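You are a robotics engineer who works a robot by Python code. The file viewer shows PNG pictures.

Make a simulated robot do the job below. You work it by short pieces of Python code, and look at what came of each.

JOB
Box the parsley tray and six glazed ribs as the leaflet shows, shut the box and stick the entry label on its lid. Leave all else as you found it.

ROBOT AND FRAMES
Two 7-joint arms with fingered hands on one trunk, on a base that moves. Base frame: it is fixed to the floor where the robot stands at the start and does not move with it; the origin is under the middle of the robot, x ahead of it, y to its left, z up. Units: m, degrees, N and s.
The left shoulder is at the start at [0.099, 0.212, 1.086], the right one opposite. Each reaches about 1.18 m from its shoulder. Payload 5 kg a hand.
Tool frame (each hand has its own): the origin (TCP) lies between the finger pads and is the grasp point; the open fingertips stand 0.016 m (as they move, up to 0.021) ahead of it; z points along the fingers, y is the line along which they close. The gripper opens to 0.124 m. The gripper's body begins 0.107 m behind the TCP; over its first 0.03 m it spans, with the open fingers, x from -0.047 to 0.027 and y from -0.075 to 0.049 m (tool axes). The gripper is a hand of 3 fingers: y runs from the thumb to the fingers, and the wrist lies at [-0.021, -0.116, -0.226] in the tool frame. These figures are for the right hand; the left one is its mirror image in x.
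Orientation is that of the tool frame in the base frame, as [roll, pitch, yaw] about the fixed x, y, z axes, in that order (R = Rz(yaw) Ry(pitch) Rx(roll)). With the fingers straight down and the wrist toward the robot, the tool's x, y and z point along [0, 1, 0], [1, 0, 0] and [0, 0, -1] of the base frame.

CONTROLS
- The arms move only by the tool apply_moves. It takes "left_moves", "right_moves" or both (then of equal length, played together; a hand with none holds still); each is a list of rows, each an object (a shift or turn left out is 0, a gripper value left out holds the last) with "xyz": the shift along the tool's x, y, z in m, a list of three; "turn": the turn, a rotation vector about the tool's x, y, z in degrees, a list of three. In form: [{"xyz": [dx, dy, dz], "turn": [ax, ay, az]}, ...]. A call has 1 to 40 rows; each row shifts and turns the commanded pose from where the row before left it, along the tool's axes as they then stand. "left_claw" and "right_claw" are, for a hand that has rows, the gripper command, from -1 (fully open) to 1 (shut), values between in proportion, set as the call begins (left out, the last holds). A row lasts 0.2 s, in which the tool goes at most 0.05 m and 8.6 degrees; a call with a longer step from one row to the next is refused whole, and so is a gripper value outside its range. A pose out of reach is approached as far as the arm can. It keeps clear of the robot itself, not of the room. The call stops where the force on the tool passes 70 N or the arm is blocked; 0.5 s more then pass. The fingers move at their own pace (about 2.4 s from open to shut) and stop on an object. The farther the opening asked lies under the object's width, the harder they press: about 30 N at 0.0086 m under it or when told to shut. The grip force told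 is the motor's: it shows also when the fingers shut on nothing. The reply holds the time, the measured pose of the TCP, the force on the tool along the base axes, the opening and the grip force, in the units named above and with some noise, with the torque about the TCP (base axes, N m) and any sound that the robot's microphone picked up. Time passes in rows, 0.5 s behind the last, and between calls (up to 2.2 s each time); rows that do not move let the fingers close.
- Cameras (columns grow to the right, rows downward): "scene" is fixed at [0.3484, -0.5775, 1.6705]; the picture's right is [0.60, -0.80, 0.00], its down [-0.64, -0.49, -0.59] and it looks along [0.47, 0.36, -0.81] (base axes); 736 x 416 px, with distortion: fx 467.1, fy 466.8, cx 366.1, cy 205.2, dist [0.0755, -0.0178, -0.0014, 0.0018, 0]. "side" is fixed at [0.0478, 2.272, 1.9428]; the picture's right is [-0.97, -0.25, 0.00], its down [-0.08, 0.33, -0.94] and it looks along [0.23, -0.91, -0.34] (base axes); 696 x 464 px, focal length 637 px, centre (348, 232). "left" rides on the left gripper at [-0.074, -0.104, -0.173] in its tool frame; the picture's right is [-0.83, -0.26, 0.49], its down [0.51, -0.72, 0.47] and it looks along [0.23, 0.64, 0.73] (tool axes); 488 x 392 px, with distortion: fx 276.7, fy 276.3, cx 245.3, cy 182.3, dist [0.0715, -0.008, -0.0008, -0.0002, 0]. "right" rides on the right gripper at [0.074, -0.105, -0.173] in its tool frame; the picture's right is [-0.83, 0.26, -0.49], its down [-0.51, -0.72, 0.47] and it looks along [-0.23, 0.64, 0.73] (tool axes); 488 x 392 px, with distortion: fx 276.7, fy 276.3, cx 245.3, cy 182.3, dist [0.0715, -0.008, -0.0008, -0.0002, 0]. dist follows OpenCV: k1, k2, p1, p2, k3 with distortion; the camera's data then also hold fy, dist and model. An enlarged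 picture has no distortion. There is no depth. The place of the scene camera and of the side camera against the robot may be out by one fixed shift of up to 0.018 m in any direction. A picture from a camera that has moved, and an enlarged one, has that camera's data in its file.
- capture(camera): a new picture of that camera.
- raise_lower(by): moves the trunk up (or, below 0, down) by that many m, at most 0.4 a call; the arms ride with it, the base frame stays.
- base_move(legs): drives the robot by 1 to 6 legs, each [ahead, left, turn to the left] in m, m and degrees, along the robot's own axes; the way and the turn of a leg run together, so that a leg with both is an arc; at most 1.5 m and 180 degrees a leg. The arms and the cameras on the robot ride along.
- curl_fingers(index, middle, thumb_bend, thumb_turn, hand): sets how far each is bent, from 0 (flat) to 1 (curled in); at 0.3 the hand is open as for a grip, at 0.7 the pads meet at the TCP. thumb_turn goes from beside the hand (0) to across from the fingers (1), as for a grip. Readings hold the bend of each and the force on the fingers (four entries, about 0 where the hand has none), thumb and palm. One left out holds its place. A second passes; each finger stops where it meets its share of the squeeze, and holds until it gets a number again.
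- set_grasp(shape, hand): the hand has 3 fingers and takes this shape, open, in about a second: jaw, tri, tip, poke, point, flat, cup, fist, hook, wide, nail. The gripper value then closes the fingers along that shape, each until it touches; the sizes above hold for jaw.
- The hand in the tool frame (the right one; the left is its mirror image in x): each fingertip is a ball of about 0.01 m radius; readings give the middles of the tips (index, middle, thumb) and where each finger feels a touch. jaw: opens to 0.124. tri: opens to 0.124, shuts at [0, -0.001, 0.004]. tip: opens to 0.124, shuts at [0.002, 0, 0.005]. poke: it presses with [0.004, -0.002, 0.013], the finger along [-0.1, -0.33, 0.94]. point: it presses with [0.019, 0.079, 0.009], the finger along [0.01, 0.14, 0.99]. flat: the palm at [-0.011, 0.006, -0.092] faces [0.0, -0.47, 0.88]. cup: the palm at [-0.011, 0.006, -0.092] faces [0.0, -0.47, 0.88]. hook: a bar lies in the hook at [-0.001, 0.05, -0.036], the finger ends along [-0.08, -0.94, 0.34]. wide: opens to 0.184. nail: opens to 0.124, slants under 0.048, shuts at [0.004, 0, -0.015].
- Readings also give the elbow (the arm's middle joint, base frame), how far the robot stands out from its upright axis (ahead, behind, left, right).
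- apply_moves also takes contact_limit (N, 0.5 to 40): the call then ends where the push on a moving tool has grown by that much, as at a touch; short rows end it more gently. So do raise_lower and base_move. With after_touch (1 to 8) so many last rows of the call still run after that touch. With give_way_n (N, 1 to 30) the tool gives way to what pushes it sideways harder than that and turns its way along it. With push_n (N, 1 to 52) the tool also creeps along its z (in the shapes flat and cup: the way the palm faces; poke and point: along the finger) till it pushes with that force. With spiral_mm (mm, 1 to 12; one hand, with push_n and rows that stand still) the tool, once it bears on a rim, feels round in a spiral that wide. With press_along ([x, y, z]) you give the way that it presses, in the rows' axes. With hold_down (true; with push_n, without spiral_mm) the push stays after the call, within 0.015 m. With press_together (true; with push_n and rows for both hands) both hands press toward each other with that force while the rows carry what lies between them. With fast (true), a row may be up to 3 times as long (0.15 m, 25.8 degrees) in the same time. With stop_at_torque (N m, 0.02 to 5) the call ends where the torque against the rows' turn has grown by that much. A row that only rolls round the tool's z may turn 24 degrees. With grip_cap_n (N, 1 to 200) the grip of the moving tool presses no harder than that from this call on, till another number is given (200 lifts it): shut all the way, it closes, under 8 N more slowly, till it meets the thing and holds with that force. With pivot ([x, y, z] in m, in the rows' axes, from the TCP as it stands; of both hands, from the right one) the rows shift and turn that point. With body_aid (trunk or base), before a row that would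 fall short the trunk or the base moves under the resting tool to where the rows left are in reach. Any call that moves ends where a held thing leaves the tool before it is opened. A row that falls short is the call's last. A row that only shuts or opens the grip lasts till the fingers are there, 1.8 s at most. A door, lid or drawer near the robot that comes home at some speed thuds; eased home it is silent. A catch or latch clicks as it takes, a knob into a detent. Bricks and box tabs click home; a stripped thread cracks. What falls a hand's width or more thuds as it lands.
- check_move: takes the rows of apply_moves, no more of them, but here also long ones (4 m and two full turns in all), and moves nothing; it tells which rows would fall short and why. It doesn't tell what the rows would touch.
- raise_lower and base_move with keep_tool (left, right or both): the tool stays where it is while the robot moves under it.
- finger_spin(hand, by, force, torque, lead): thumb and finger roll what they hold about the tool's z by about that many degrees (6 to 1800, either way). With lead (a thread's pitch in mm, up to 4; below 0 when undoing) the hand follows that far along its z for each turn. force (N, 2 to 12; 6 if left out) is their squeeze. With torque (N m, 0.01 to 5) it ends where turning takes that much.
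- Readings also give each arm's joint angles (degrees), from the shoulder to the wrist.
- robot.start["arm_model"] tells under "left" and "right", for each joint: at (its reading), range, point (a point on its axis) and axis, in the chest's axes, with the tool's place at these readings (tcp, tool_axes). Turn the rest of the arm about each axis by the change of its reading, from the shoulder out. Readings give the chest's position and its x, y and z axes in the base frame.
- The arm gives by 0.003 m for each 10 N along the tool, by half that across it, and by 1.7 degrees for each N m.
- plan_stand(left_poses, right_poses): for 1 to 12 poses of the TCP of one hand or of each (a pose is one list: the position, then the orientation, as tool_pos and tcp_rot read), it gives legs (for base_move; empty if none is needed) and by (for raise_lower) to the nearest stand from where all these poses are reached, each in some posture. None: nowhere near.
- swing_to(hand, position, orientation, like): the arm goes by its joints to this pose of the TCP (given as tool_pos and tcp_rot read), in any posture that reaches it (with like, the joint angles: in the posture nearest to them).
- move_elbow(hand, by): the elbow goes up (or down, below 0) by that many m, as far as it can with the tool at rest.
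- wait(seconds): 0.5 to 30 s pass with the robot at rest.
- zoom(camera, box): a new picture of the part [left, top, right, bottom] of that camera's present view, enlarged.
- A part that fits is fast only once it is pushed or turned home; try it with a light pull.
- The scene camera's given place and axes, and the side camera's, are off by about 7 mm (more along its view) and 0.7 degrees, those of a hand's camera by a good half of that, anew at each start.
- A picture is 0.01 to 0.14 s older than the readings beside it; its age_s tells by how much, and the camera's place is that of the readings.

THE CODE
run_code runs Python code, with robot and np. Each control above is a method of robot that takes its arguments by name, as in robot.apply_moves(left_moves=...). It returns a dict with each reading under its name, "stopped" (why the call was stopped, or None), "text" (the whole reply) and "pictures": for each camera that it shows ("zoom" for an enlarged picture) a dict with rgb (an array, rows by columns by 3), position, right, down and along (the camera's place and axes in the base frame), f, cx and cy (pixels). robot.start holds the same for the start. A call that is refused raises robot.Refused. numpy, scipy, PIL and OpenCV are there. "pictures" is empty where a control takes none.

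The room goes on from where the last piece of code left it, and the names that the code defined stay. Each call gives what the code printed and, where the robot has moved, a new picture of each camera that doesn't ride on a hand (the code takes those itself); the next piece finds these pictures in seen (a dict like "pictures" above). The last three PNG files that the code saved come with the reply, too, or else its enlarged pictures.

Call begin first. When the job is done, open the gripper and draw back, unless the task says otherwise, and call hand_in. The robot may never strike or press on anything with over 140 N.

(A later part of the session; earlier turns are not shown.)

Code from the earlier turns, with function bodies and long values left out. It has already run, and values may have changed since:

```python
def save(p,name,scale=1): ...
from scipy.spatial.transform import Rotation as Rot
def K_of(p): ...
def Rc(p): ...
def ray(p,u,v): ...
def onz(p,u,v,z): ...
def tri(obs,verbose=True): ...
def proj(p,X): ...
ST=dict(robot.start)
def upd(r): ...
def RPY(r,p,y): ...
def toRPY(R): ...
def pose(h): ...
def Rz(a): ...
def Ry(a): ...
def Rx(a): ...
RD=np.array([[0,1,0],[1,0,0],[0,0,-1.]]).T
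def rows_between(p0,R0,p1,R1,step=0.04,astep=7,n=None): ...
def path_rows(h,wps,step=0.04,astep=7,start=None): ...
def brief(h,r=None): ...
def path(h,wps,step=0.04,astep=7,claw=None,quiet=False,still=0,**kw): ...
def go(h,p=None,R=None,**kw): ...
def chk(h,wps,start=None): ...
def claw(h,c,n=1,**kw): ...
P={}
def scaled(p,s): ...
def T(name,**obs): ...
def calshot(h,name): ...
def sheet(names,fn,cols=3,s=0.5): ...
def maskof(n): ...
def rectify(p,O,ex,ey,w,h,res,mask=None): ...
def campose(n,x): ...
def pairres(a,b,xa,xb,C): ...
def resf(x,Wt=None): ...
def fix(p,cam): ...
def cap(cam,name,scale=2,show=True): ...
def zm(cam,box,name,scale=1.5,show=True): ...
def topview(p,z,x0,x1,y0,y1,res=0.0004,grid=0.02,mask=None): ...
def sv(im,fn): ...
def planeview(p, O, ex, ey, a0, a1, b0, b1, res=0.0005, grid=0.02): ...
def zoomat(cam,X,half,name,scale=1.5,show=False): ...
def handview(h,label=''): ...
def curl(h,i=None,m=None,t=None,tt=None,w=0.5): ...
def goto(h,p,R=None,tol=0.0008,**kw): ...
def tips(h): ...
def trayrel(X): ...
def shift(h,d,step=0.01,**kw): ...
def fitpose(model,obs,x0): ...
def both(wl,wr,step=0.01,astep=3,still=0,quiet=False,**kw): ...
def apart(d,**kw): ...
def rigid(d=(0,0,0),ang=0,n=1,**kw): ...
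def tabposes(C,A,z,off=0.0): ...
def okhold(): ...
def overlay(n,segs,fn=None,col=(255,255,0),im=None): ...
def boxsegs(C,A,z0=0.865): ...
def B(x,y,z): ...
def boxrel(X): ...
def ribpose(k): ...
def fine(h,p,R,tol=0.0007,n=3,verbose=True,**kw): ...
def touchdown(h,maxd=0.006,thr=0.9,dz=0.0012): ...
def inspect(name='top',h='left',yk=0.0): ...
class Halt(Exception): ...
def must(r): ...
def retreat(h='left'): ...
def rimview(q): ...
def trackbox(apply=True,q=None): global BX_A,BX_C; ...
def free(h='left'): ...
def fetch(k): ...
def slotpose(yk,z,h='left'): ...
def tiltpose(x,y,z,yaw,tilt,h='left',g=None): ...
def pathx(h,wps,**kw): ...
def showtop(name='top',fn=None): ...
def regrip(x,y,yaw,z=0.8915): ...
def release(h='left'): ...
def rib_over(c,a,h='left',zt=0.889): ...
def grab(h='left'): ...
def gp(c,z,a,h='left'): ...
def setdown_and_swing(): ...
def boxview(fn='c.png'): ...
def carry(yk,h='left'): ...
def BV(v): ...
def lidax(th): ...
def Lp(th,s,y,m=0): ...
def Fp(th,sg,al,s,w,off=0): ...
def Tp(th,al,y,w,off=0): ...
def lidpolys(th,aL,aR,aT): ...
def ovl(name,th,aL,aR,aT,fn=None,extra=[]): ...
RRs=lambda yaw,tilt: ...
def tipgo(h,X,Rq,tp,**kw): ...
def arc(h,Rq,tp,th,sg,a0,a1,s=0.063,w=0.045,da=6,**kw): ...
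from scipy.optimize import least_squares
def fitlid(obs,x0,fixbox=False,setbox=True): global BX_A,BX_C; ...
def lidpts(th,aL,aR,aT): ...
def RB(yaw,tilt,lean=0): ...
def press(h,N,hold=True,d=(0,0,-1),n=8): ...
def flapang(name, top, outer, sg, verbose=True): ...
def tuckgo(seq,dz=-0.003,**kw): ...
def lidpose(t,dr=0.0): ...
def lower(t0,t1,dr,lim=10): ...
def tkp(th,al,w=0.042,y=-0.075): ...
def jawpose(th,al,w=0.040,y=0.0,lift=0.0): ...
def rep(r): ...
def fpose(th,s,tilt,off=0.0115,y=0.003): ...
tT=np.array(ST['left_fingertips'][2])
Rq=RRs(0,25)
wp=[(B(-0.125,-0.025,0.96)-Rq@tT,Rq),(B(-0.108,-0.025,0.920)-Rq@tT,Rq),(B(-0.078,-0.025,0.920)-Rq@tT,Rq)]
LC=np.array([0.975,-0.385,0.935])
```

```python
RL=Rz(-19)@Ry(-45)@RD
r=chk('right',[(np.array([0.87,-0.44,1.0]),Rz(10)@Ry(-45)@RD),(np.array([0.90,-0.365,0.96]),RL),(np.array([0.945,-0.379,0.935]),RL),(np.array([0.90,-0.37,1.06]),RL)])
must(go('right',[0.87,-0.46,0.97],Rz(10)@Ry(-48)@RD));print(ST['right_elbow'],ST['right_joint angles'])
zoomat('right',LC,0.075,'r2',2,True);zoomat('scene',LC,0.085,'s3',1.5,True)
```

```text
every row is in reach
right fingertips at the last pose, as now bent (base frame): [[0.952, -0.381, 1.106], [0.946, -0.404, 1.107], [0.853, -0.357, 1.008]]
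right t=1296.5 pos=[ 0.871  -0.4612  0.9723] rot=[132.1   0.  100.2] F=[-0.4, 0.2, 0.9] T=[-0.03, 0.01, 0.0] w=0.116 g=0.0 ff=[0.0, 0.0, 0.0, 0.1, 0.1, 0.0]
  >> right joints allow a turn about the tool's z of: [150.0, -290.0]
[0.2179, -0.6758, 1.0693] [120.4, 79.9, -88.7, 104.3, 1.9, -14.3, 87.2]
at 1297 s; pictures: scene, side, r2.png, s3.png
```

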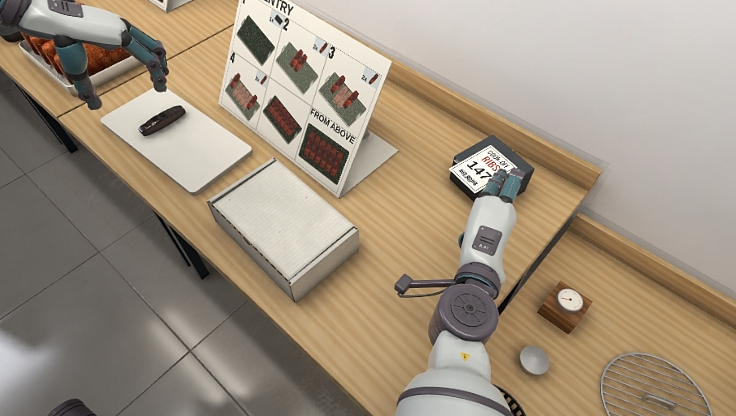

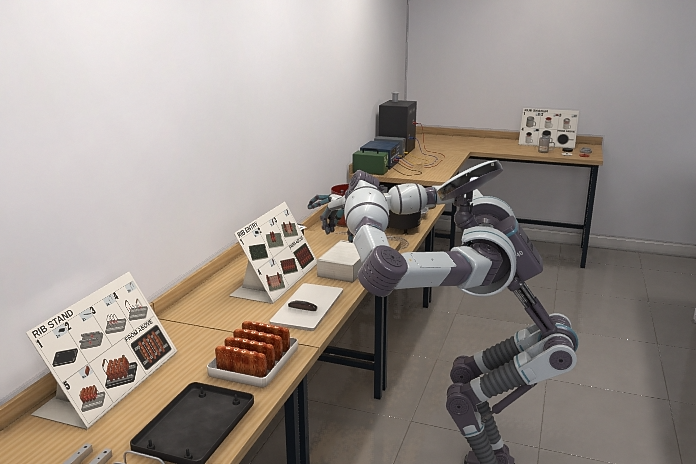

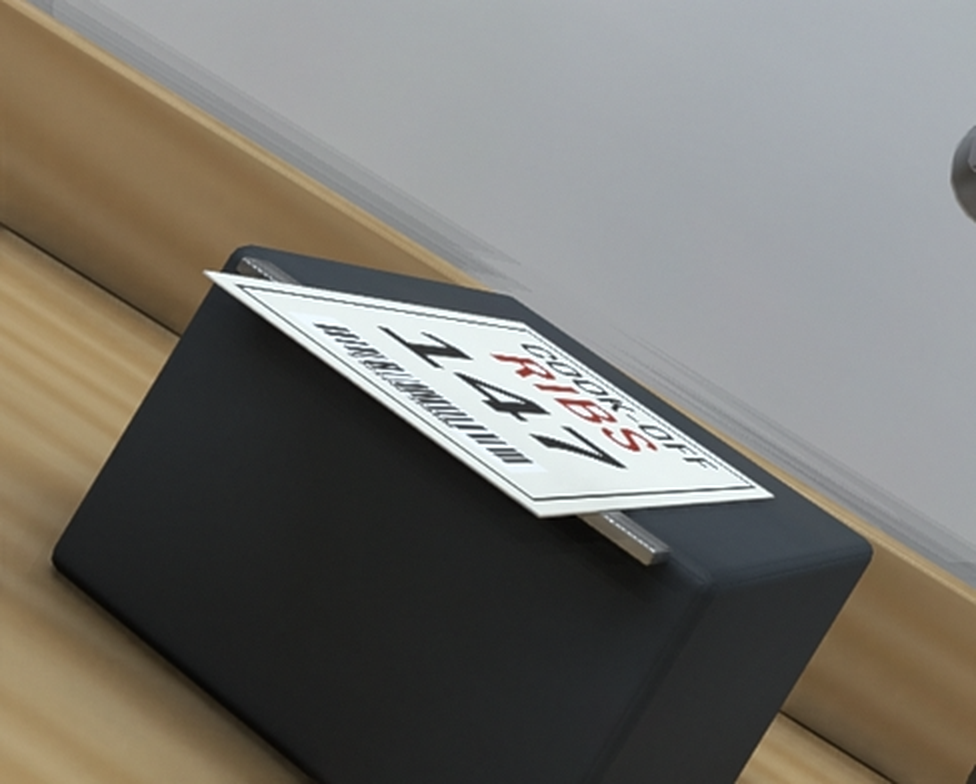

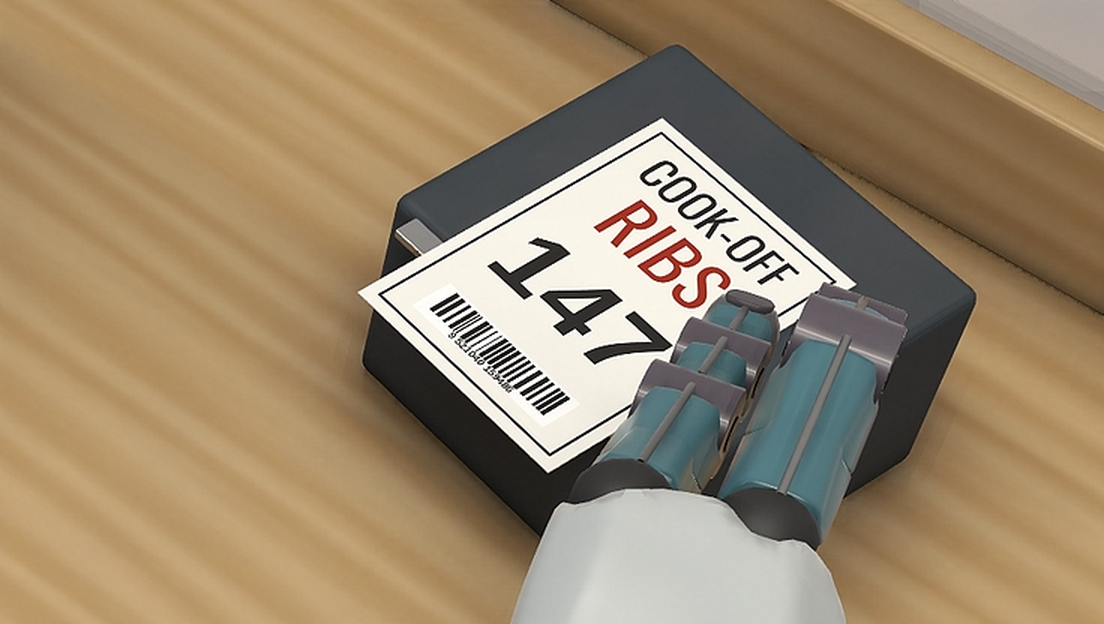

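```python
NL=T('NL',r1=(238,402),r2=(204,272),s3=(358,292));NR=T('NR',r1=(588,605),r2=(540,516),s3=(548,472))
FL_=T('FL',r1=(467,168),r2=(524,323),s3=(663,118));FR_=T('FR',r1=(723,331),r2=(774,496))
bL=T('barL',r1=(243,312),r2=(243,259),s3=(396,229));bR=T('barR',r1=(670,563),r2=(656,554))
e=(FL_+FR_-NL-NR)/2;print('len',np.linalg.norm(e),'w',np.linalg.norm(NL-NR),'yaw',np.degrees(np.arctan2(e[1],e[0])),np.degrees(np.arctan2(*(NL-NR)[[1,0]]))-90)
LY=np.degrees(np.arctan2(e[1],e[0]));LO=(NL+NR)/2
def Lrel(X): return Rz(-LY)@(np.array(X)-LO)
def LB(x,y,z): return LO+Rz(LY)@[x,y,z]
print(LO,Lrel(bL),Lrel(bR),Lrel(FL_),Lrel(FR_),Lrel(T('dispNL',r1=(120,497),r2=(53,563),s3=(365,364))))
```

```text
NL                     [ 0.9483 -0.3382  0.9353] [0.8 0.3 0.8]
NR                     [ 0.9239 -0.4106  0.9357] [0.9 0.7 1. ]
FL                     [ 1.0567 -0.3745  0.9357] [0.8 0.2 0.8]
FR                     [ 1.0308 -0.4464  0.936 ] [0.5 0.5]
barL                   [ 0.9756 -0.3345  0.9341] [0.9 0.3 0.9]
barR                   [ 0.9431 -0.4299  0.9346] [0.7 0.7]
len 0.11348602555279674 w 0.07636268927516587 yaw -18.53009646013341 -18.619131809957267
dispNL                 [ 0.9872 -0.33    0.8608] [0.6 0.4 0.7]
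[ 0.9361 -0.3744  0.9355] [ 0.0247  0.0504 -0.0015] [ 0.0242 -0.0504 -0.0009] [0.1144 0.0382 0.0002] [ 0.1126 -0.0382  0.0005] [ 0.0343  0.0583 -0.0747]
at 1297 s; pictures: none, as the robot has not moved
```

```python
RL=Rz(LY)@Ry(-45)@RD
must(go('right',LB(-0.06,0,0.03),RL,grip_cap_n=10))
claw('right',1,1);upd(robot.wait(seconds=2.5));print(ST['right_bend'],ST['right_fingertips'],ST['right_finger forces'],ST['right_gripper_width'])
bsh=list(ST['right_bend'])
curl('right',0.5,0.5,bsh[2],None,1.0)
tT=np.array(ST['right_fingertips'][2])
must(goto('right',LB(-0.025,0.003,-0.017)-RL@tT,RL,step=0.01,contact_limit=5))
print([Lrel(q) for q in tips('right')],ST['right_elbow'],ST['right_joint angles'])
zoomat('right',LB(0,0,0),0.05,'r3',1.5,True);zoomat('scene',LB(0,0,0),0.085,'s3',1.2,True);zoomat('side',LB(-0.1,0,0),0.2,'d1',1.2,True)
```

```text
right t=1300.8 pos=[ 0.8783 -0.3573  0.9627] rot=[134.8  -0.2  71.5] F=[-0.4, -0.8, -0.1] T=[0.02, -0.04, 0.01] w=0.116 g=0.1 ff=[0.0, 0.0, 0.0, 0.0, 0.0, 0.1]
  >> right joints allow a turn about the tool's z of: [90.0, -70.0]
right t=1306.5 pos=[ 0.8778 -0.3569  0.963 ] rot=[134.8  -0.2  71.6] F=[-0.6, 0.4, 1.4] T=[0.01, -0.01, 0.0] w=0.0373 g=0.1 ff=[0.1, 0.1, 0.0, 0.0, 0.1, 0.0]
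  >> right joints allow a turn about the tool's z of: [90.0, -70.0]
[0.35, 0.71, 0.74, 1.0] [[0.0081, 0.061, 0.0075], [-0.0163, 0.0041, 0.0043], [0.0022, 0.0026, 0.0011]] [0.0, 0.0, 0.1, 0.0, 0.0, 0.0] 0.024
{'index': 0.5, 'middle': 0.5, 'thumb_bend': 0.74} bend [0.41, 0.58, 0.74, 1.0] tips [[0.0075, 0.047, 0.0086], [-0.0151, 0.029, 0.0047], [0.0004, -0.001, -0.0002]] ff [0.0, 0.0, 0.1, 0.1, 0.1, 0.0] F [-0.8, -0.1, -0.3] None
right t=1315.3 pos=[ 0.9143 -0.3659  0.9195] rot=[135.1  -0.4  71.8] F=[0.3, -0.3, 0.3] T=[-0.04, -0.04, -0.05] w=0.0367 g=1.1 ff=[0.0, 1.0, 0.0, 0.0, 0.0, 0.0]
  >> right joints allow a turn about the tool's z of: [100.0, -70.0]
[array([0.0174, 0.0084, 0.0146]), array([ 0.0091, -0.014 ,  0.009 ]), array([-0.0233,  0.0036, -0.0164])] [0.3612, -0.6118, 1.0528] [119.2, 61.3, -91.5, 109.0, 0.2, -65.7, 93.7]
at 1315 s; pictures: scene, side, r3.png, s3.png, d1.png
```

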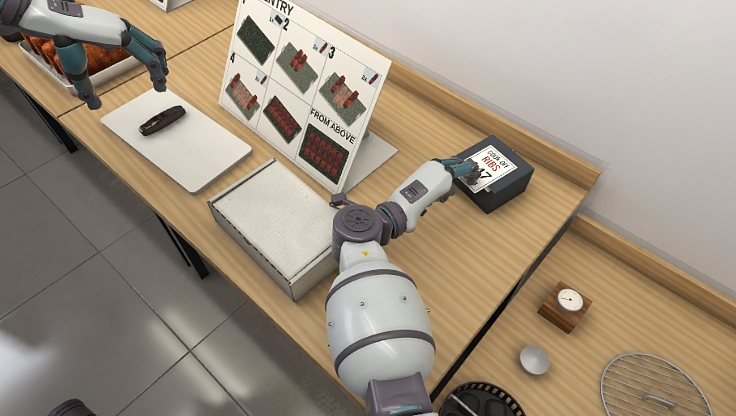

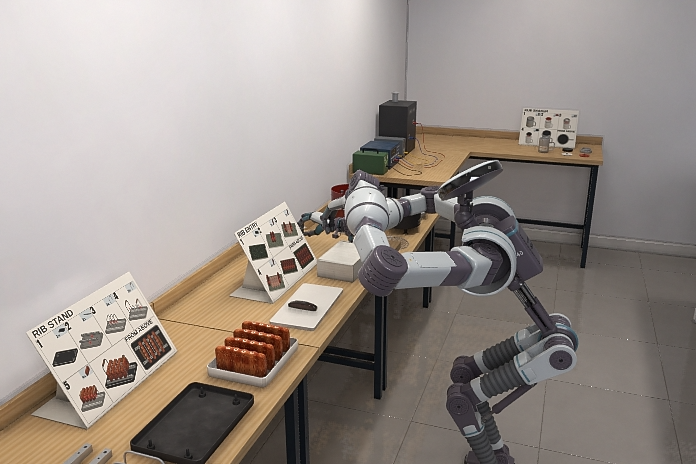

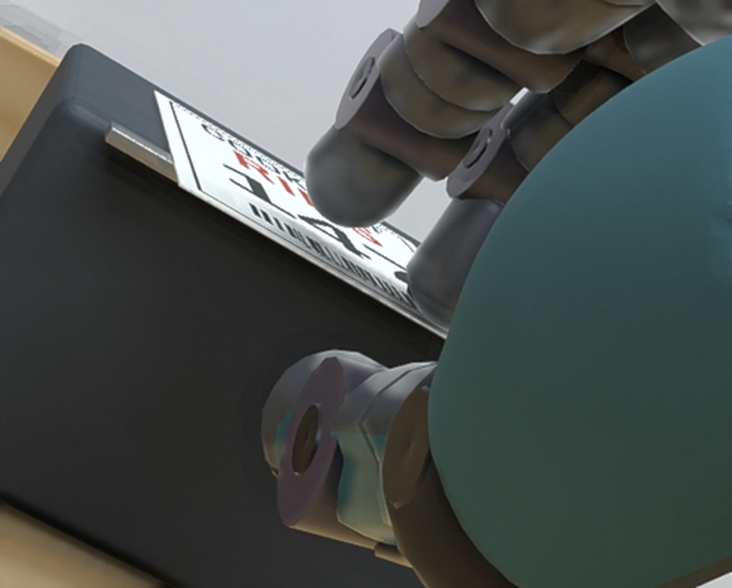

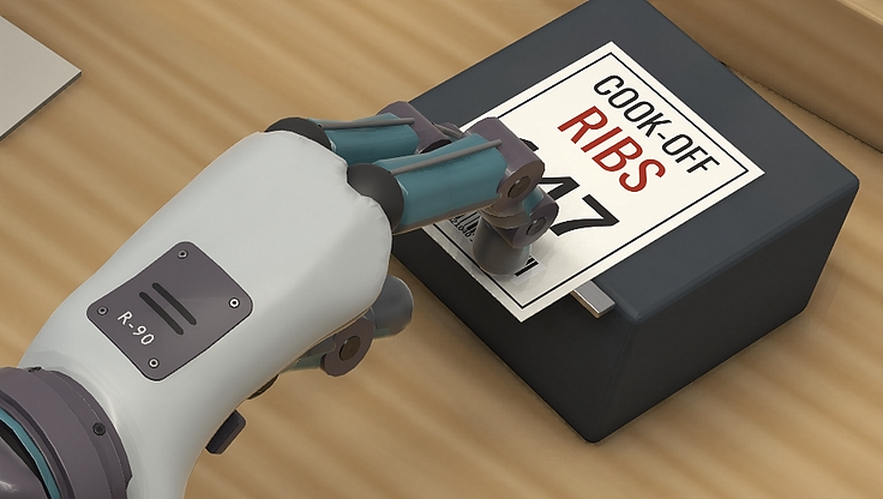

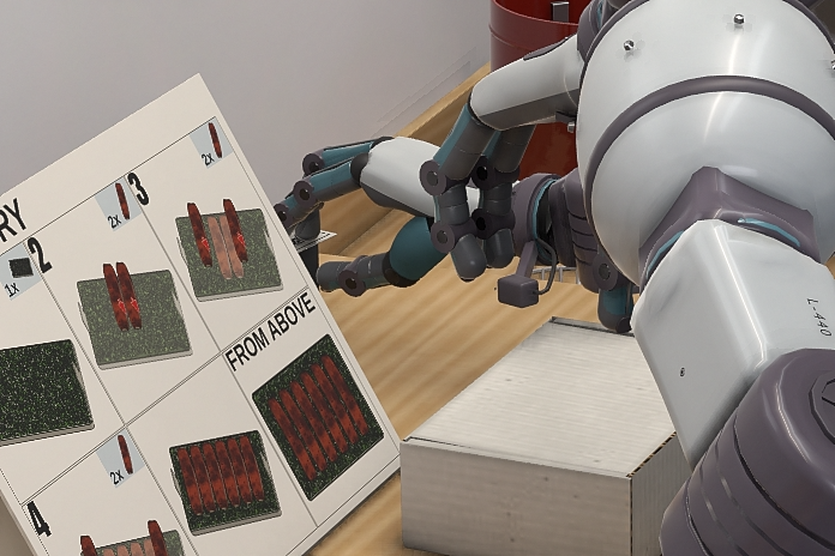

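```python
must(shift('right',Rz(LY)@[-0.015,0,0.02],step=0.008,grip_cap_n=200))
curl('right',0.48,0.48,0.70,None,1.0)
tT=np.array(ST['right_fingertips'][2])
must(goto('right',LB(-0.02,0.003,-0.016)-RL@tT,RL,step=0.006,contact_limit=5))
print([Lrel(q) for q in tips('right')])
zoomat('right',LB(0,0,0),0.05,'r3',1.5,True);zoomat('scene',LB(0,0,0),0.085,'s3',1.2,True)
```

```text
right t=1316.6 pos=[ 0.8999 -0.3614  0.941 ] rot=[135.1  -0.4  71.8] F=[-0.8, -1.0, 0.1] T=[0.02, 0.04, 0.04] w=0.0279 g=0.0 ff=[0.0, 0.1, 0.0, 0.0, 0.0, 0.0]
  >> right joints allow a turn about the tool's z of: [100.0, -70.0]
{'index': 0.48, 'middle': 0.48, 'thumb_bend': 0.7} bend [0.48, 0.48, 0.7, 1.0] tips [[0.0079, 0.0423, 0.0054], [-0.0165, 0.043, 0.0046], [-0.0011, -0.0123, 0.0035]] ff [0.1, 0.0, 0.0, 0.1, 0.0, 0.0] F [-0.1, -0.2, -0.7] None
right t=1320.8 pos=[ 0.9232 -0.3684  0.9312] rot=[135.    0.2  71.3] F=[-0.3, -0.4, -0.5] T=[-0.04, -0.01, 0.0] w=0.0399 g=0.2 ff=[0.0, 0.1, 0.0, 0.0, 0.1, 0.0]
  >> right joints allow a turn about the tool's z of: [100.0, -70.0]
[array([0.0196, 0.0095, 0.0217]), array([ 0.0202, -0.0145,  0.0233]), array([-0.0204,  0.0005, -0.0155])]
at 1321 s; pictures: scene, side, r3.png, s3.png
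```

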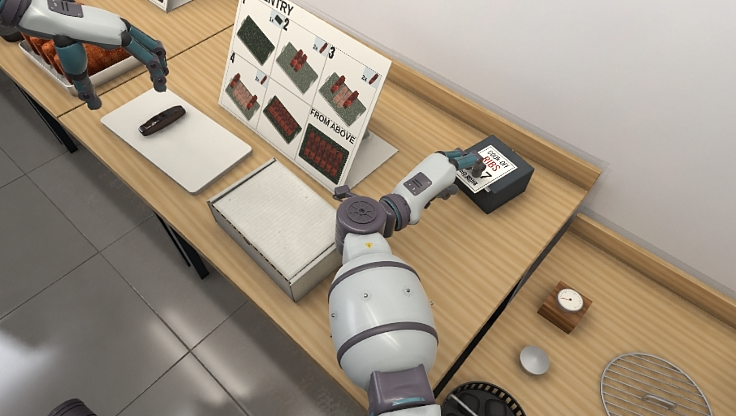

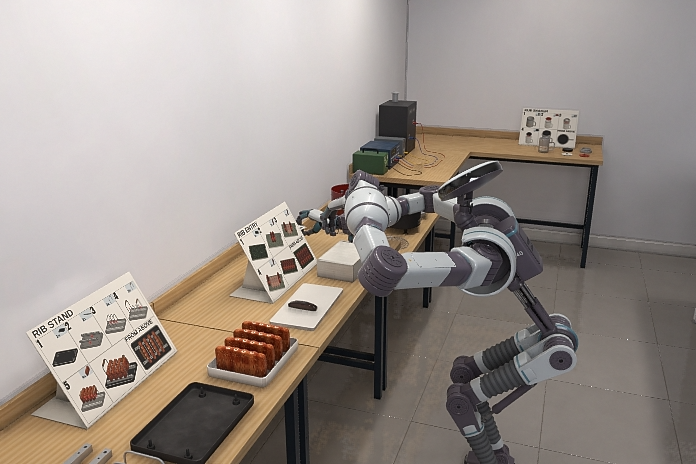

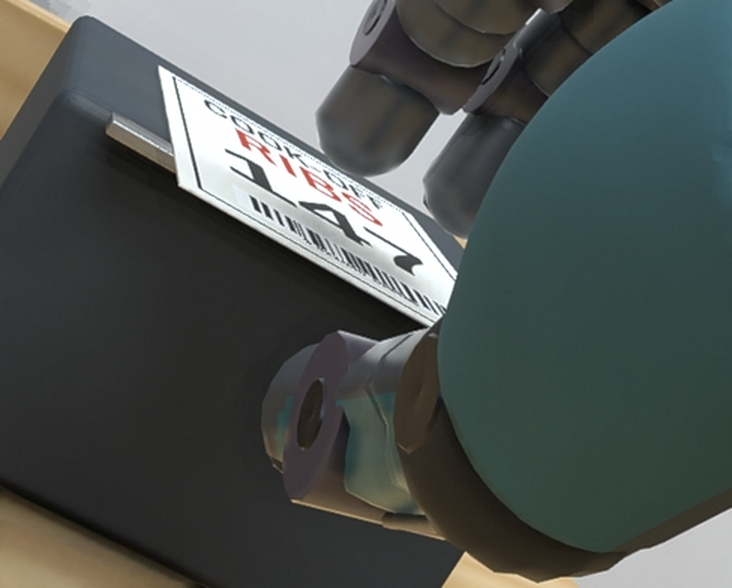

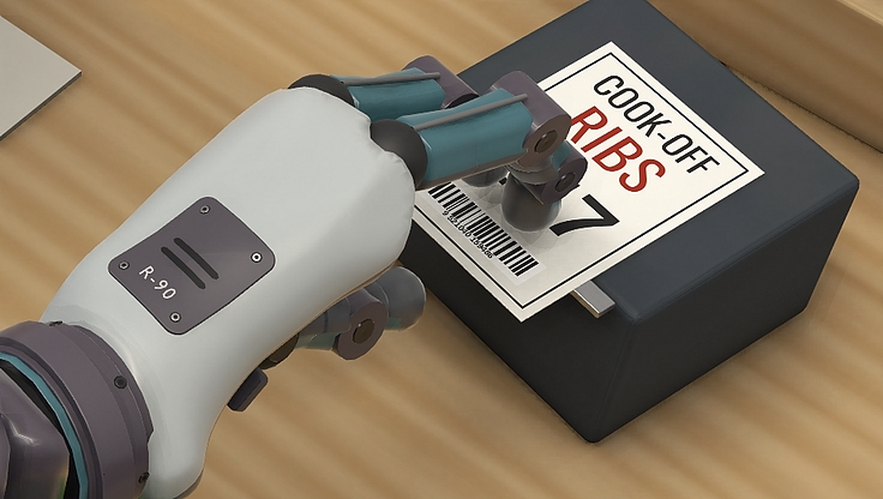

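```python
print(Lrel(T('NL',r3=(178,185),r1=(238,402))))
must(go('right',LB(-0.012,0.003,-0.019)-RL@tT,RL,step=0.004,contact_limit=4))
must(goto('right',LB(0.010,0.003,-0.018)-RL@tT,RL,step=0.003,contact_limit=4));print([Lrel(q) for q in tips('right')])
zoomat('right',LB(0,0,0),0.05,'r2',1.2,True)
must(go('right',LB(0.010,0.003,-0.006)-RL@tT,RL,step=0.002,contact_limit=5,still=3));print([Lrel(q) for q in tips('right')],ST['right_mean force'])
zoomat('right',LB(0,0,0),0.05,'r3',1.5,True);zoomat('scene',LB(0,0,0),0.085,'s3',1.2,True)
```

```text
NL                     [ 0.9466 -0.3384  0.9365] [0.2 0.2]
[-0.0015  0.0374  0.001 ]
right t=1321.8 pos=[ 0.934  -0.3693  0.9264] rot=[135.    0.2  71.3] F=[0.8, 0.5, -0.2] T=[-0.01, -0.03, -0.01] w=0.0399 g=0.1 ff=[0.1, 0.0, 0.1, 0.0, 0.0, 0.0]
  >> right joints allow a turn about the tool's z of: [110.0, -70.0]
right t=1324.4 pos=[ 0.9512 -0.3766  0.9288] rot=[135.3  -0.1  71.5] F=[-0.7, 0.5, -0.4] T=[0.02, 0.0, 0.01] w=0.0399 g=0.2 ff=[0.1, 0.0, 0.1, 0.1, 0.1, 0.0]
  >> right joints allow a turn about the tool's z of: [110.0, -70.0]
[array([0.0489, 0.0106, 0.0192]), array([ 0.0496, -0.0136,  0.0204]), array([ 0.0087,  0.0016, -0.0179])]
right t=1326.5 pos=[ 0.9548 -0.3765  0.9421] rot=[135.1   0.2  71.2] F=[-1.2, 0.1, -0.6] T=[-0.02, -0.01, -0.03] w=0.04 g=0.0 ff=[0.1, 0.1, 0.0, 0.1, 0.0, 0.0]
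  >> right joints allow a turn about the tool's z of: [110.0, -70.0]
[array([0.0522, 0.0118, 0.0326]), array([ 0.0528, -0.0124,  0.0339]), array([ 0.0121,  0.0028, -0.0046])] [-0.38, -0.08, -0.29]
at 1327 s; pictures: scene, side, r2.png, r3.png, s3.png
```

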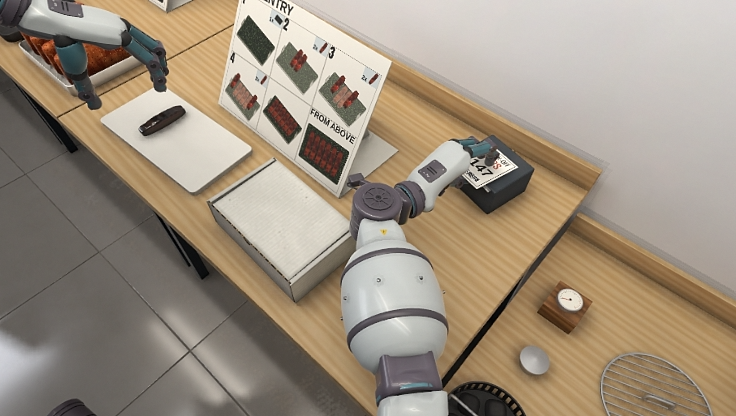

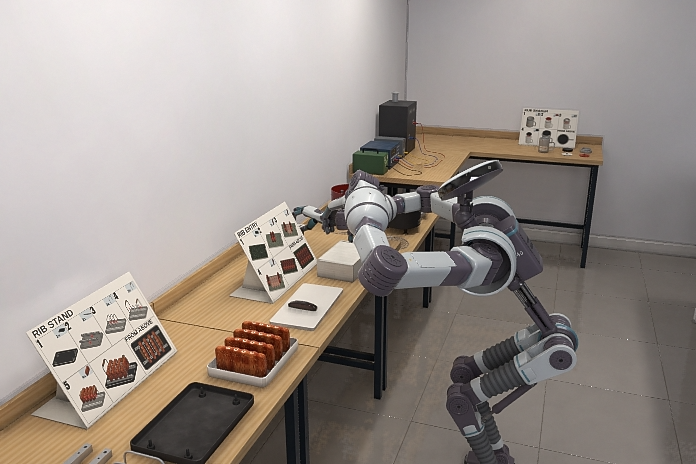

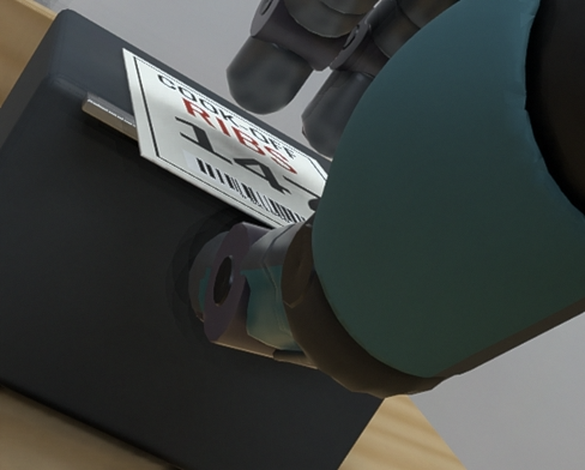

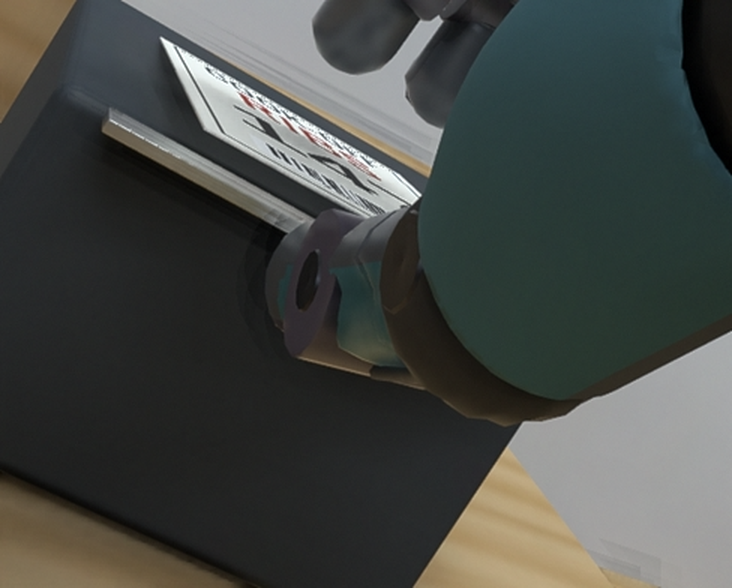

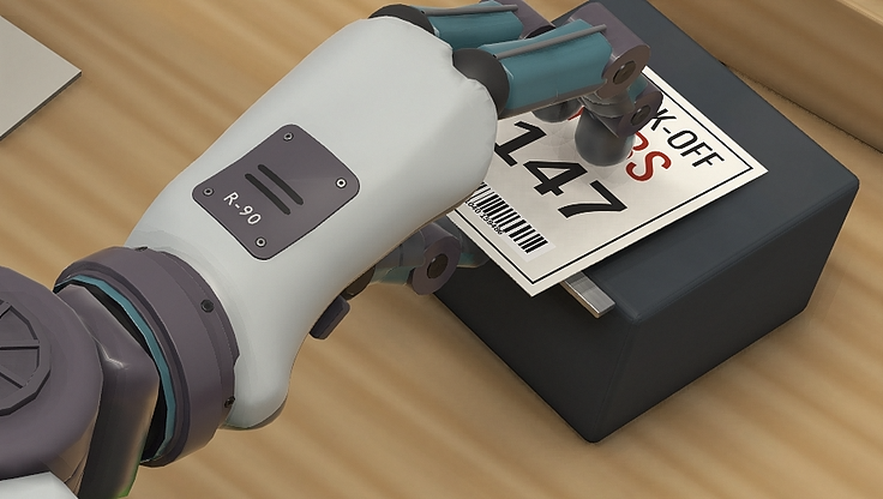

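```python
def thumbarc(phi,far=0.116):
    f=np.radians(phi);xi=0.010+0.01*np.radians(phi-5.5)
    return np.array([far-(0.114-xi)*np.cos(f)-0.0105*np.sin(f),0.003,(0.114-xi)*np.sin(f)-0.0105*np.cos(f)])
print([thumbarc(a) for a in (5,12,20,30,45)])
curl('right',0.60,0.60,None,None,0.5)
must(go('right',LB(*thumbarc(11))-RL@tT,RL,step=0.003,contact_limit=5))
curl('right',0.645,0.645,None,None,0.5)
must(go('right',LB(*thumbarc(20))-RL@tT,RL,step=0.003,contact_limit=5))
curl('right',0.68,0.68,None,None,0.5)
zoomat('right',LB(0.03,0,0.02),0.06,'r3',1.5,True);zoomat('scene',LB(0.03,0,0.02),0.085,'s3',1.2,True)
```

```text
[array([ 0.0114,  0.003 , -0.0014]), array([0.0132, 0.003 , 0.0111]), array([0.0171, 0.003 , 0.0248]), array([0.0244, 0.003 , 0.0408]), array([0.0399, 0.003 , 0.0612])]
{'index': 0.6, 'middle': 0.6} bend [0.6, 0.6, 0.69, 1.0] tips [[0.0089, 0.0247, 0.0049], [-0.0152, 0.0251, 0.0048], [-0.0011, -0.0123, 0.0035]] ff [0.0, 0.0, 0.0, 0.0, 0.1, 0.0] F [-0.2, -0.2, -0.7] None
right t=1329.5 pos=[ 0.9536 -0.3765  0.9562] rot=[134.8  -0.2  72. ] F=[-0.1, -0.5, -0.1] T=[0.01, 0.03, 0.02] w=0.0223 g=0.0 ff=[0.0, 0.0, 0.0, 0.1, 0.0, 0.1]
  >> right joints allow a turn about the tool's z of: [110.0, -70.0]
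{'index': 0.645, 'middle': 0.645} bend [0.64, 0.64, 0.69, 1.0] tips [[0.0083, 0.0188, 0.005], [-0.0165, 0.0191, 0.0047], [-0.0011, -0.0123, 0.0035]] ff [0.0, 0.0, 0.1, 0.0, 0.0, 0.0] F [0.4, -0.1, -0.3] None
right t=1332.5 pos=[ 0.9598 -0.3787  0.9706] rot=[135.    0.3  71.3] F=[0.4, -0.8, 0.3] T=[0.03, 0.03, -0.01] w=0.0169 g=0.0 ff=[0.0, 0.0, 0.1, 0.0, 0.1, 0.0]
  >> right joints allow a turn about the tool's z of: [110.0, -60.0]
{'index': 0.68, 'middle': 0.68} bend [0.68, 0.68, 0.69, 1.0] tips [[0.008, 0.0132, 0.0048], [-0.0162, 0.0129, 0.0045], [-0.0011, -0.0123, 0.0035]] ff [0.1, 0.1, 0.0, 0.1, 0.1, 0.1] F [-0.4, -0.3, 0.2] None
at 1334 s; pictures: scene, side, r3.png, s3.png
```

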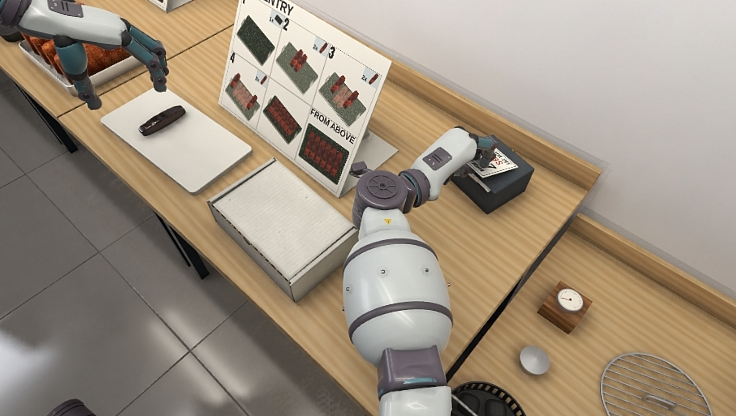

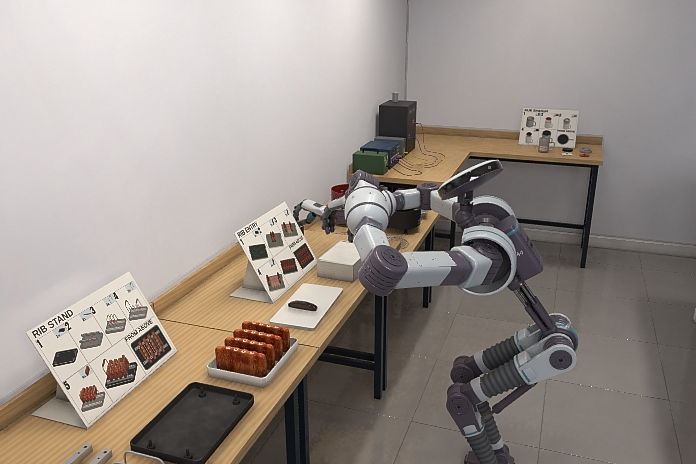

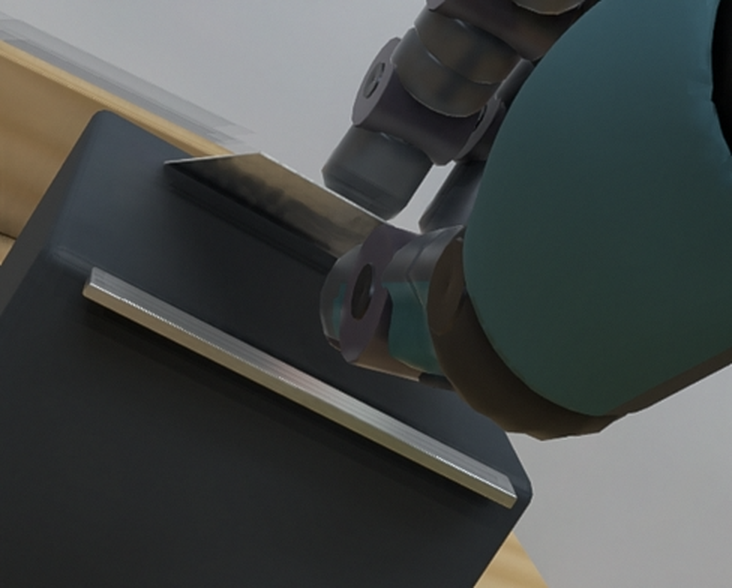

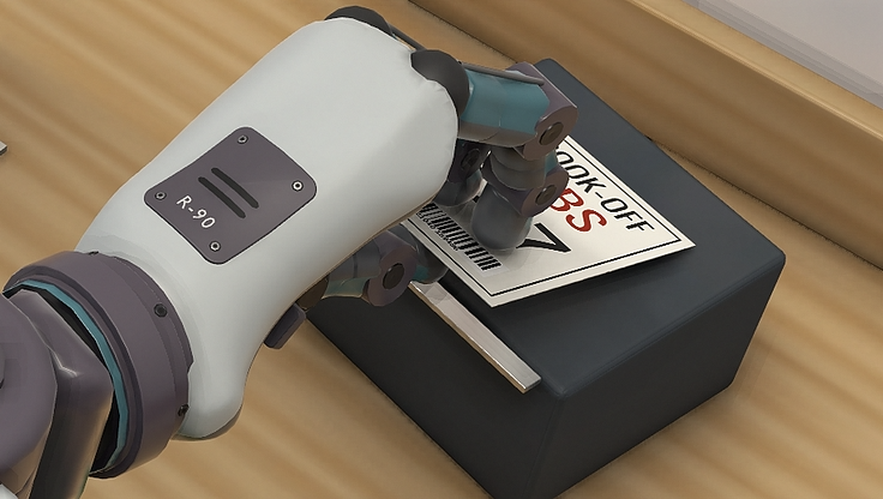

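```python
curl('right',0.705,0.705,None,None,0.5)
must(go('right',LB(*thumbarc(30))-RL@tT,RL,step=0.003,contact_limit=5))
curl('right',0.725,0.725,None,None,0.5);print(ST['right_touch'])
must(path('right',[(LB(*thumbarc(a))-RL@tT,RL) for a in (37,44)],step=0.003,contact_limit=5))
print(ST['right_touch'],ST['right_finger forces'])
zoomat('right',LB(0.06,0,0.04),0.07,'r3',1.5,True);zoomat('scene',LB(0.05,0,0.04),0.085,'s3',1.2,True)
```

```text
{'index': 0.705, 'middle': 0.705} bend [0.7, 0.7, 0.69, 1.0] tips [[0.0078, 0.009, 0.005], [-0.0158, 0.0088, 0.0047], [-0.0011, -0.0123, 0.0035]] ff [3.3, 3.6, 0.0, 0.1, 5.7, 0.1] F [0.2, -0.7, 0.7] None
right t=1337.3 pos=[ 0.9656 -0.3798  0.9891] rot=[135.4   0.   71.3] F=[-0.3, 0.3, -0.3] T=[-0.02, 0.0, -0.02] w=0.0057 g=3.5 ff=[2.0, 1.7, 0.0, 0.0, 3.4, 0.0]
  >> right joints allow a turn about the tool's z of: [120.0, -60.0]
{'index': 0.725, 'middle': 0.725} bend [0.72, 0.72, 0.7, 1.0] tips [[0.0096, 0.0049, 0.0014], [-0.0151, 0.0047, 0.0003], [0.0006, -0.0136, 0.0051]] ff [1.2, 0.7, 0.0, 0.1, 1.7, 0.0] F [0.5, 0.1, 0.4] None
[[0.0095, -0.0036, 0.0032], [-0.0151, -0.0043, 0.001], [-0.0009, -0.0043, 0.0027]]
right t=1341.1 pos=[ 0.9805 -0.3842  1.0055] rot=[134.7  -0.2  71.3] F=[-0.1, -0.3, 0.2] T=[-0.04, -0.01, -0.01] w=0.0023 g=4.4 ff=[3.0, 1.2, 0.0, 0.0, 4.2, 0.1]
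  >> right joints allow a turn about the tool's z of: [120.0, -60.0]
[[0.0067, -0.0049, 0.0027], [-0.0148, -0.0055, 0.0018], [0.0001, -0.0047, 0.0044]] [3.0, 1.2, 0.0, 0.0, 4.2, 0.1]
at 1341 s; pictures: scene, side, r3.png, s3.png
```

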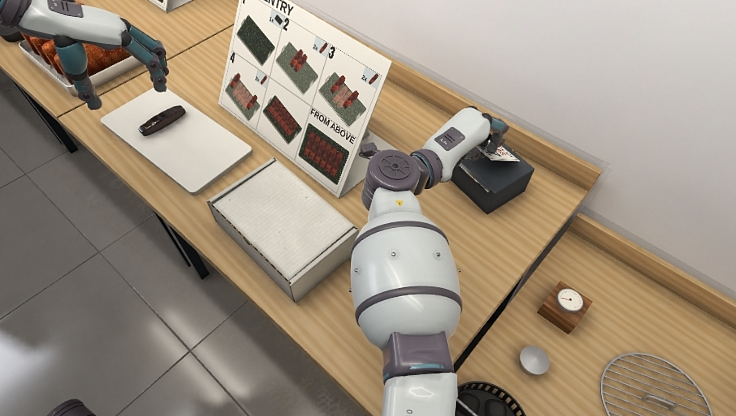

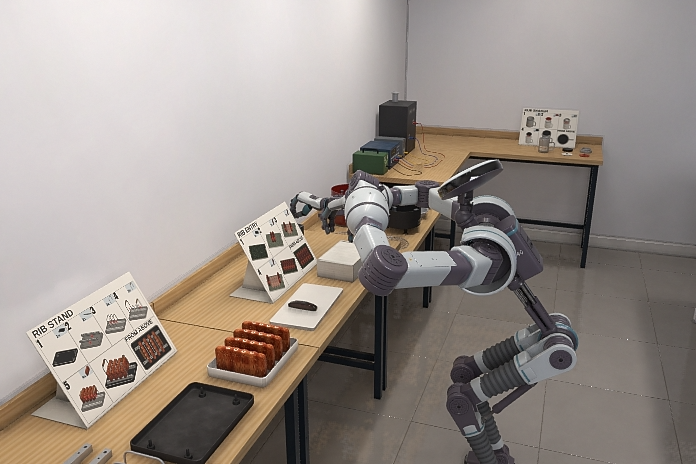

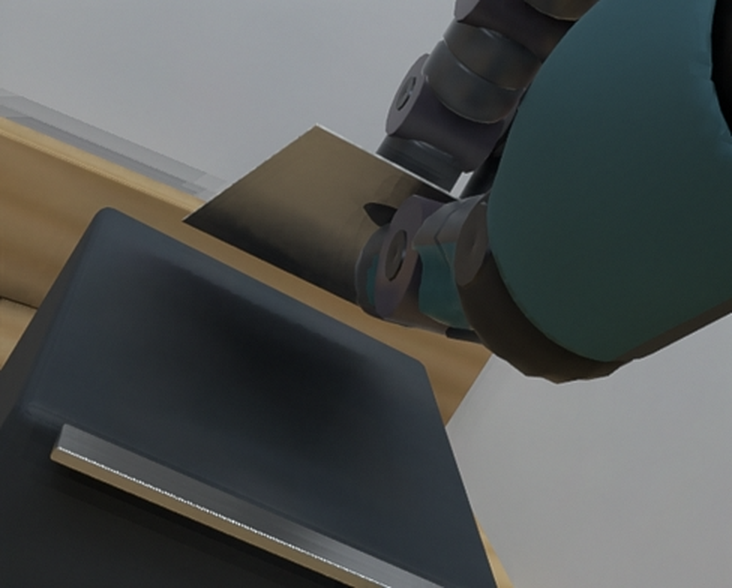

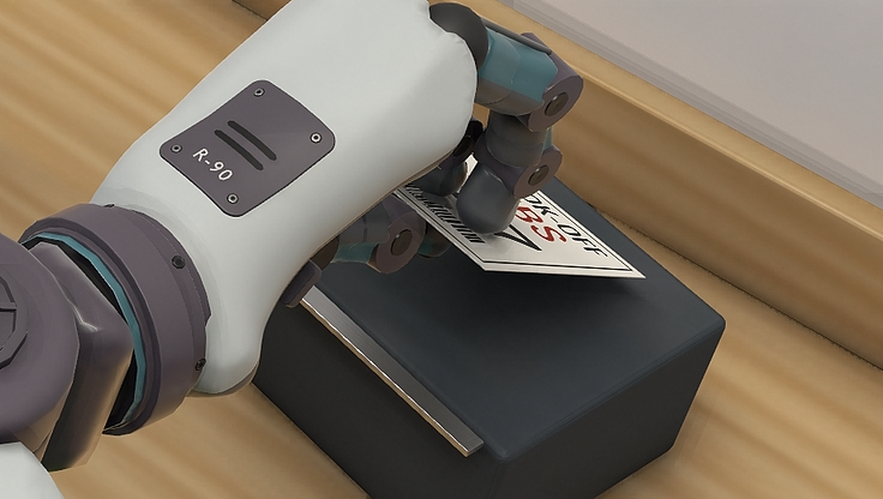

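```python
must(shift('right',[0,0,0.03],step=0.008))
must(go('right',[0.86,-0.40,1.08],Rz(-5)@Ry(-45)@RD,step=0.015,astep=3));print(ST['right_finger forces'],ST['right_touch'])
p,R=pose('right');Xc=p+R@[0,0,0.045]
zoomat('right',Xc,0.07,'r3',1.6,True);zoomat('scene',Xc,0.085,'s3',1.2,True);zoomat('side',Xc,0.085,'d1',1.2,True)
Rp=RRs(0,45)
chk('right',[(B(-0.03,0,1.06),Rp),(B(-0.04,0,0.96),Rp),(B(-0.09,0,0.96),Rp)])
```

```text
right t=1342.3 pos=[ 0.98   -0.3835  1.0364] rot=[134.7  -0.2  71.3] F=[-1.1, 0.8, -0.3] T=[0.02, 0.01, 0.02] w=0.0023 g=4.7 ff=[3.0, 1.4, 0.1, 0.0, 4.3, 0.0]
  >> right joints allow a turn about the tool's z of: [120.0, -60.0]
right t=1344.6 pos=[ 0.8615 -0.4006  1.0786] rot=[135.2  -0.1  85.2] F=[-0.5, 1.0, 0.5] T=[-0.02, 0.01, 0.0] w=0.0023 g=4.4 ff=[2.8, 1.4, 0.1, 0.0, 4.2, 0.1]
  >> right joints allow a turn about the tool's z of: [120.0, -30.0]
[2.8, 1.4, 0.1, 0.0, 4.2, 0.1] [[0.0072, -0.0056, 0.0034], [-0.0151, -0.0052, 0.0017], [0.0, -0.004, 0.002]]
right hand would fall short: row 2, 3, 4 (row 2: joint 4 at its end (1 is at the shoulder); short by 0.088 m and 0.0 degrees; the last pose is in reach with the trunk moved by 0.2 m; with body_aid the robot looks for a place from which the rows are in reach)
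right fingertips at the last pose, as now bent (base frame): [[0.578, -0.125, 0.96], [0.576, -0.148, 0.963], [0.568, -0.133, 0.948]]
at 1345 s; pictures: scene, side, r3.png, s3.png, d1.png
```

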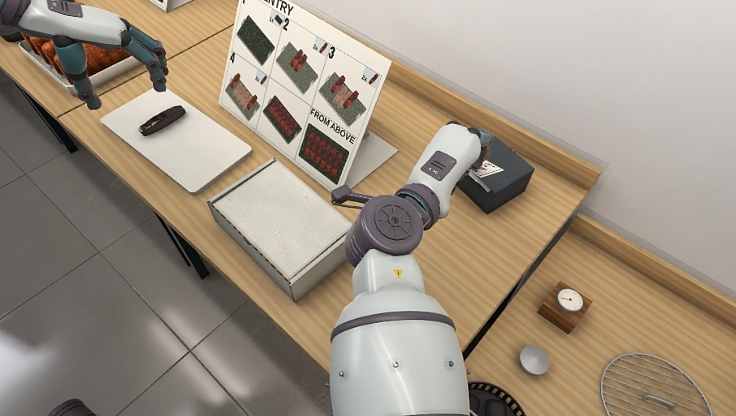

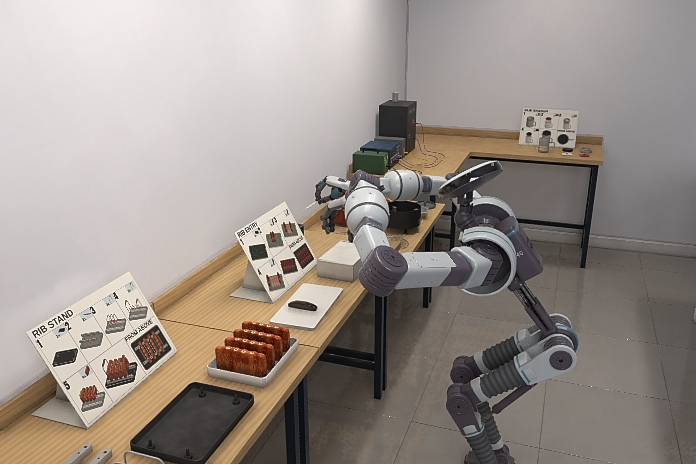

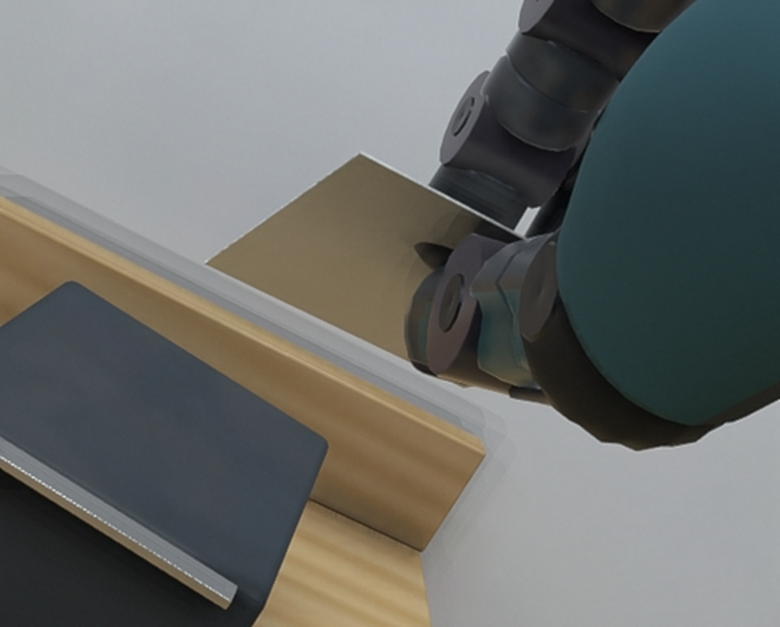

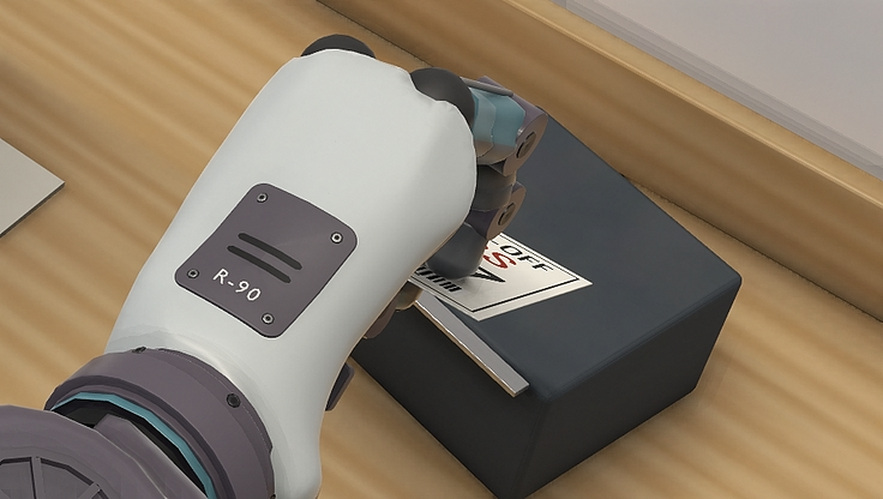

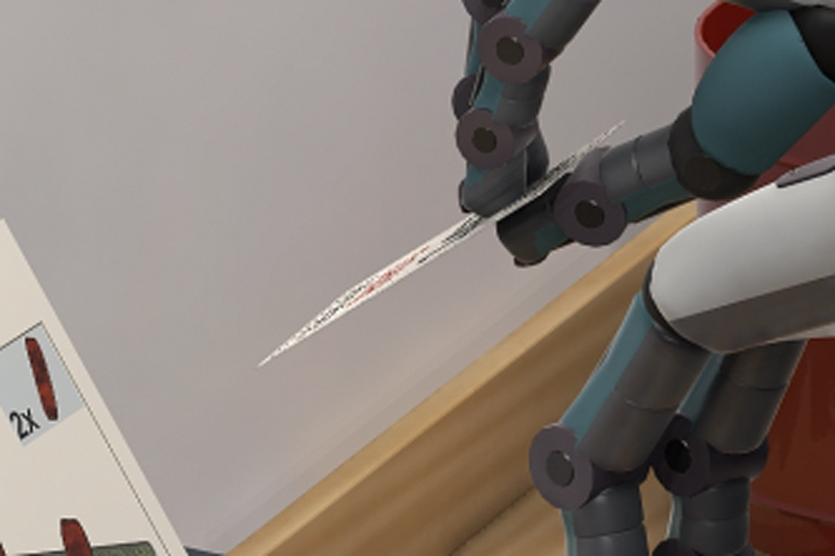

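```python
LW,LN=0.0764,0.114
lm=dict(NL=[0,LW/2,0],NR=[0,-LW/2,0],FL=[LN,LW/2,0],FR=[LN,-LW/2,0])
def fitlab(obs,p0,R0):
    def res(x):
        Rm=Rot.from_rotvec(x[3:]).as_matrix()@R0;e=[]
        for nm,o in obs.items():
            w=0.4 if nm.startswith('d') else 1
            for k,uv in o.items(): e+=list(w*(proj(P[nm],x[:3]+Rm@np.array(lm[k]))[0]-uv))
        return e
    s=least_squares(res,np.r_[p0,0,0,0]);print('res',s.fun.round(1));return s.x[:3],Rot.from_rotvec(s.x[3:]).as_matrix()@R0
p,R=pose('right')
lp,lR=fitlab({'r3':dict(NL=(360,153),FL=(207,263)),'s3':dict(NR=(477,321),FR=(592,283)),'d1':dict(FL=(259,366),NR=(624,121))},p,Rz(-5)@Ry(31))
lpT=R.T@(lp-p);lRT=R.T@lR;print(lpT,lRT,Rot.from_matrix(lR).as_euler('xyz',degrees=True))
print('tips in label frame',[(lR.T@(q-lp)).round(4) for q in tips('right')])
```

```text
res [-0.4 -0.3 -1.3 -0.7  0.8 -0.1  1.7  0.7  0.2  0.8  3.5 -0.4]
[-0.0011 -0.0098 -0.0264] [[-0.0093  0.9992  0.039 ]
 [ 0.1904 -0.0366  0.981 ]
 [ 0.9817  0.0165 -0.1899]] [-2.478  34.2208 -5.3751]
tips in label frame [array([0.0298, 0.0084, 0.0053]), array([ 0.0289, -0.0139,  0.0072]), array([ 0.0292,  0.0013, -0.0091])]
at 1345 s; pictures: none, as the robot has not moved
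```

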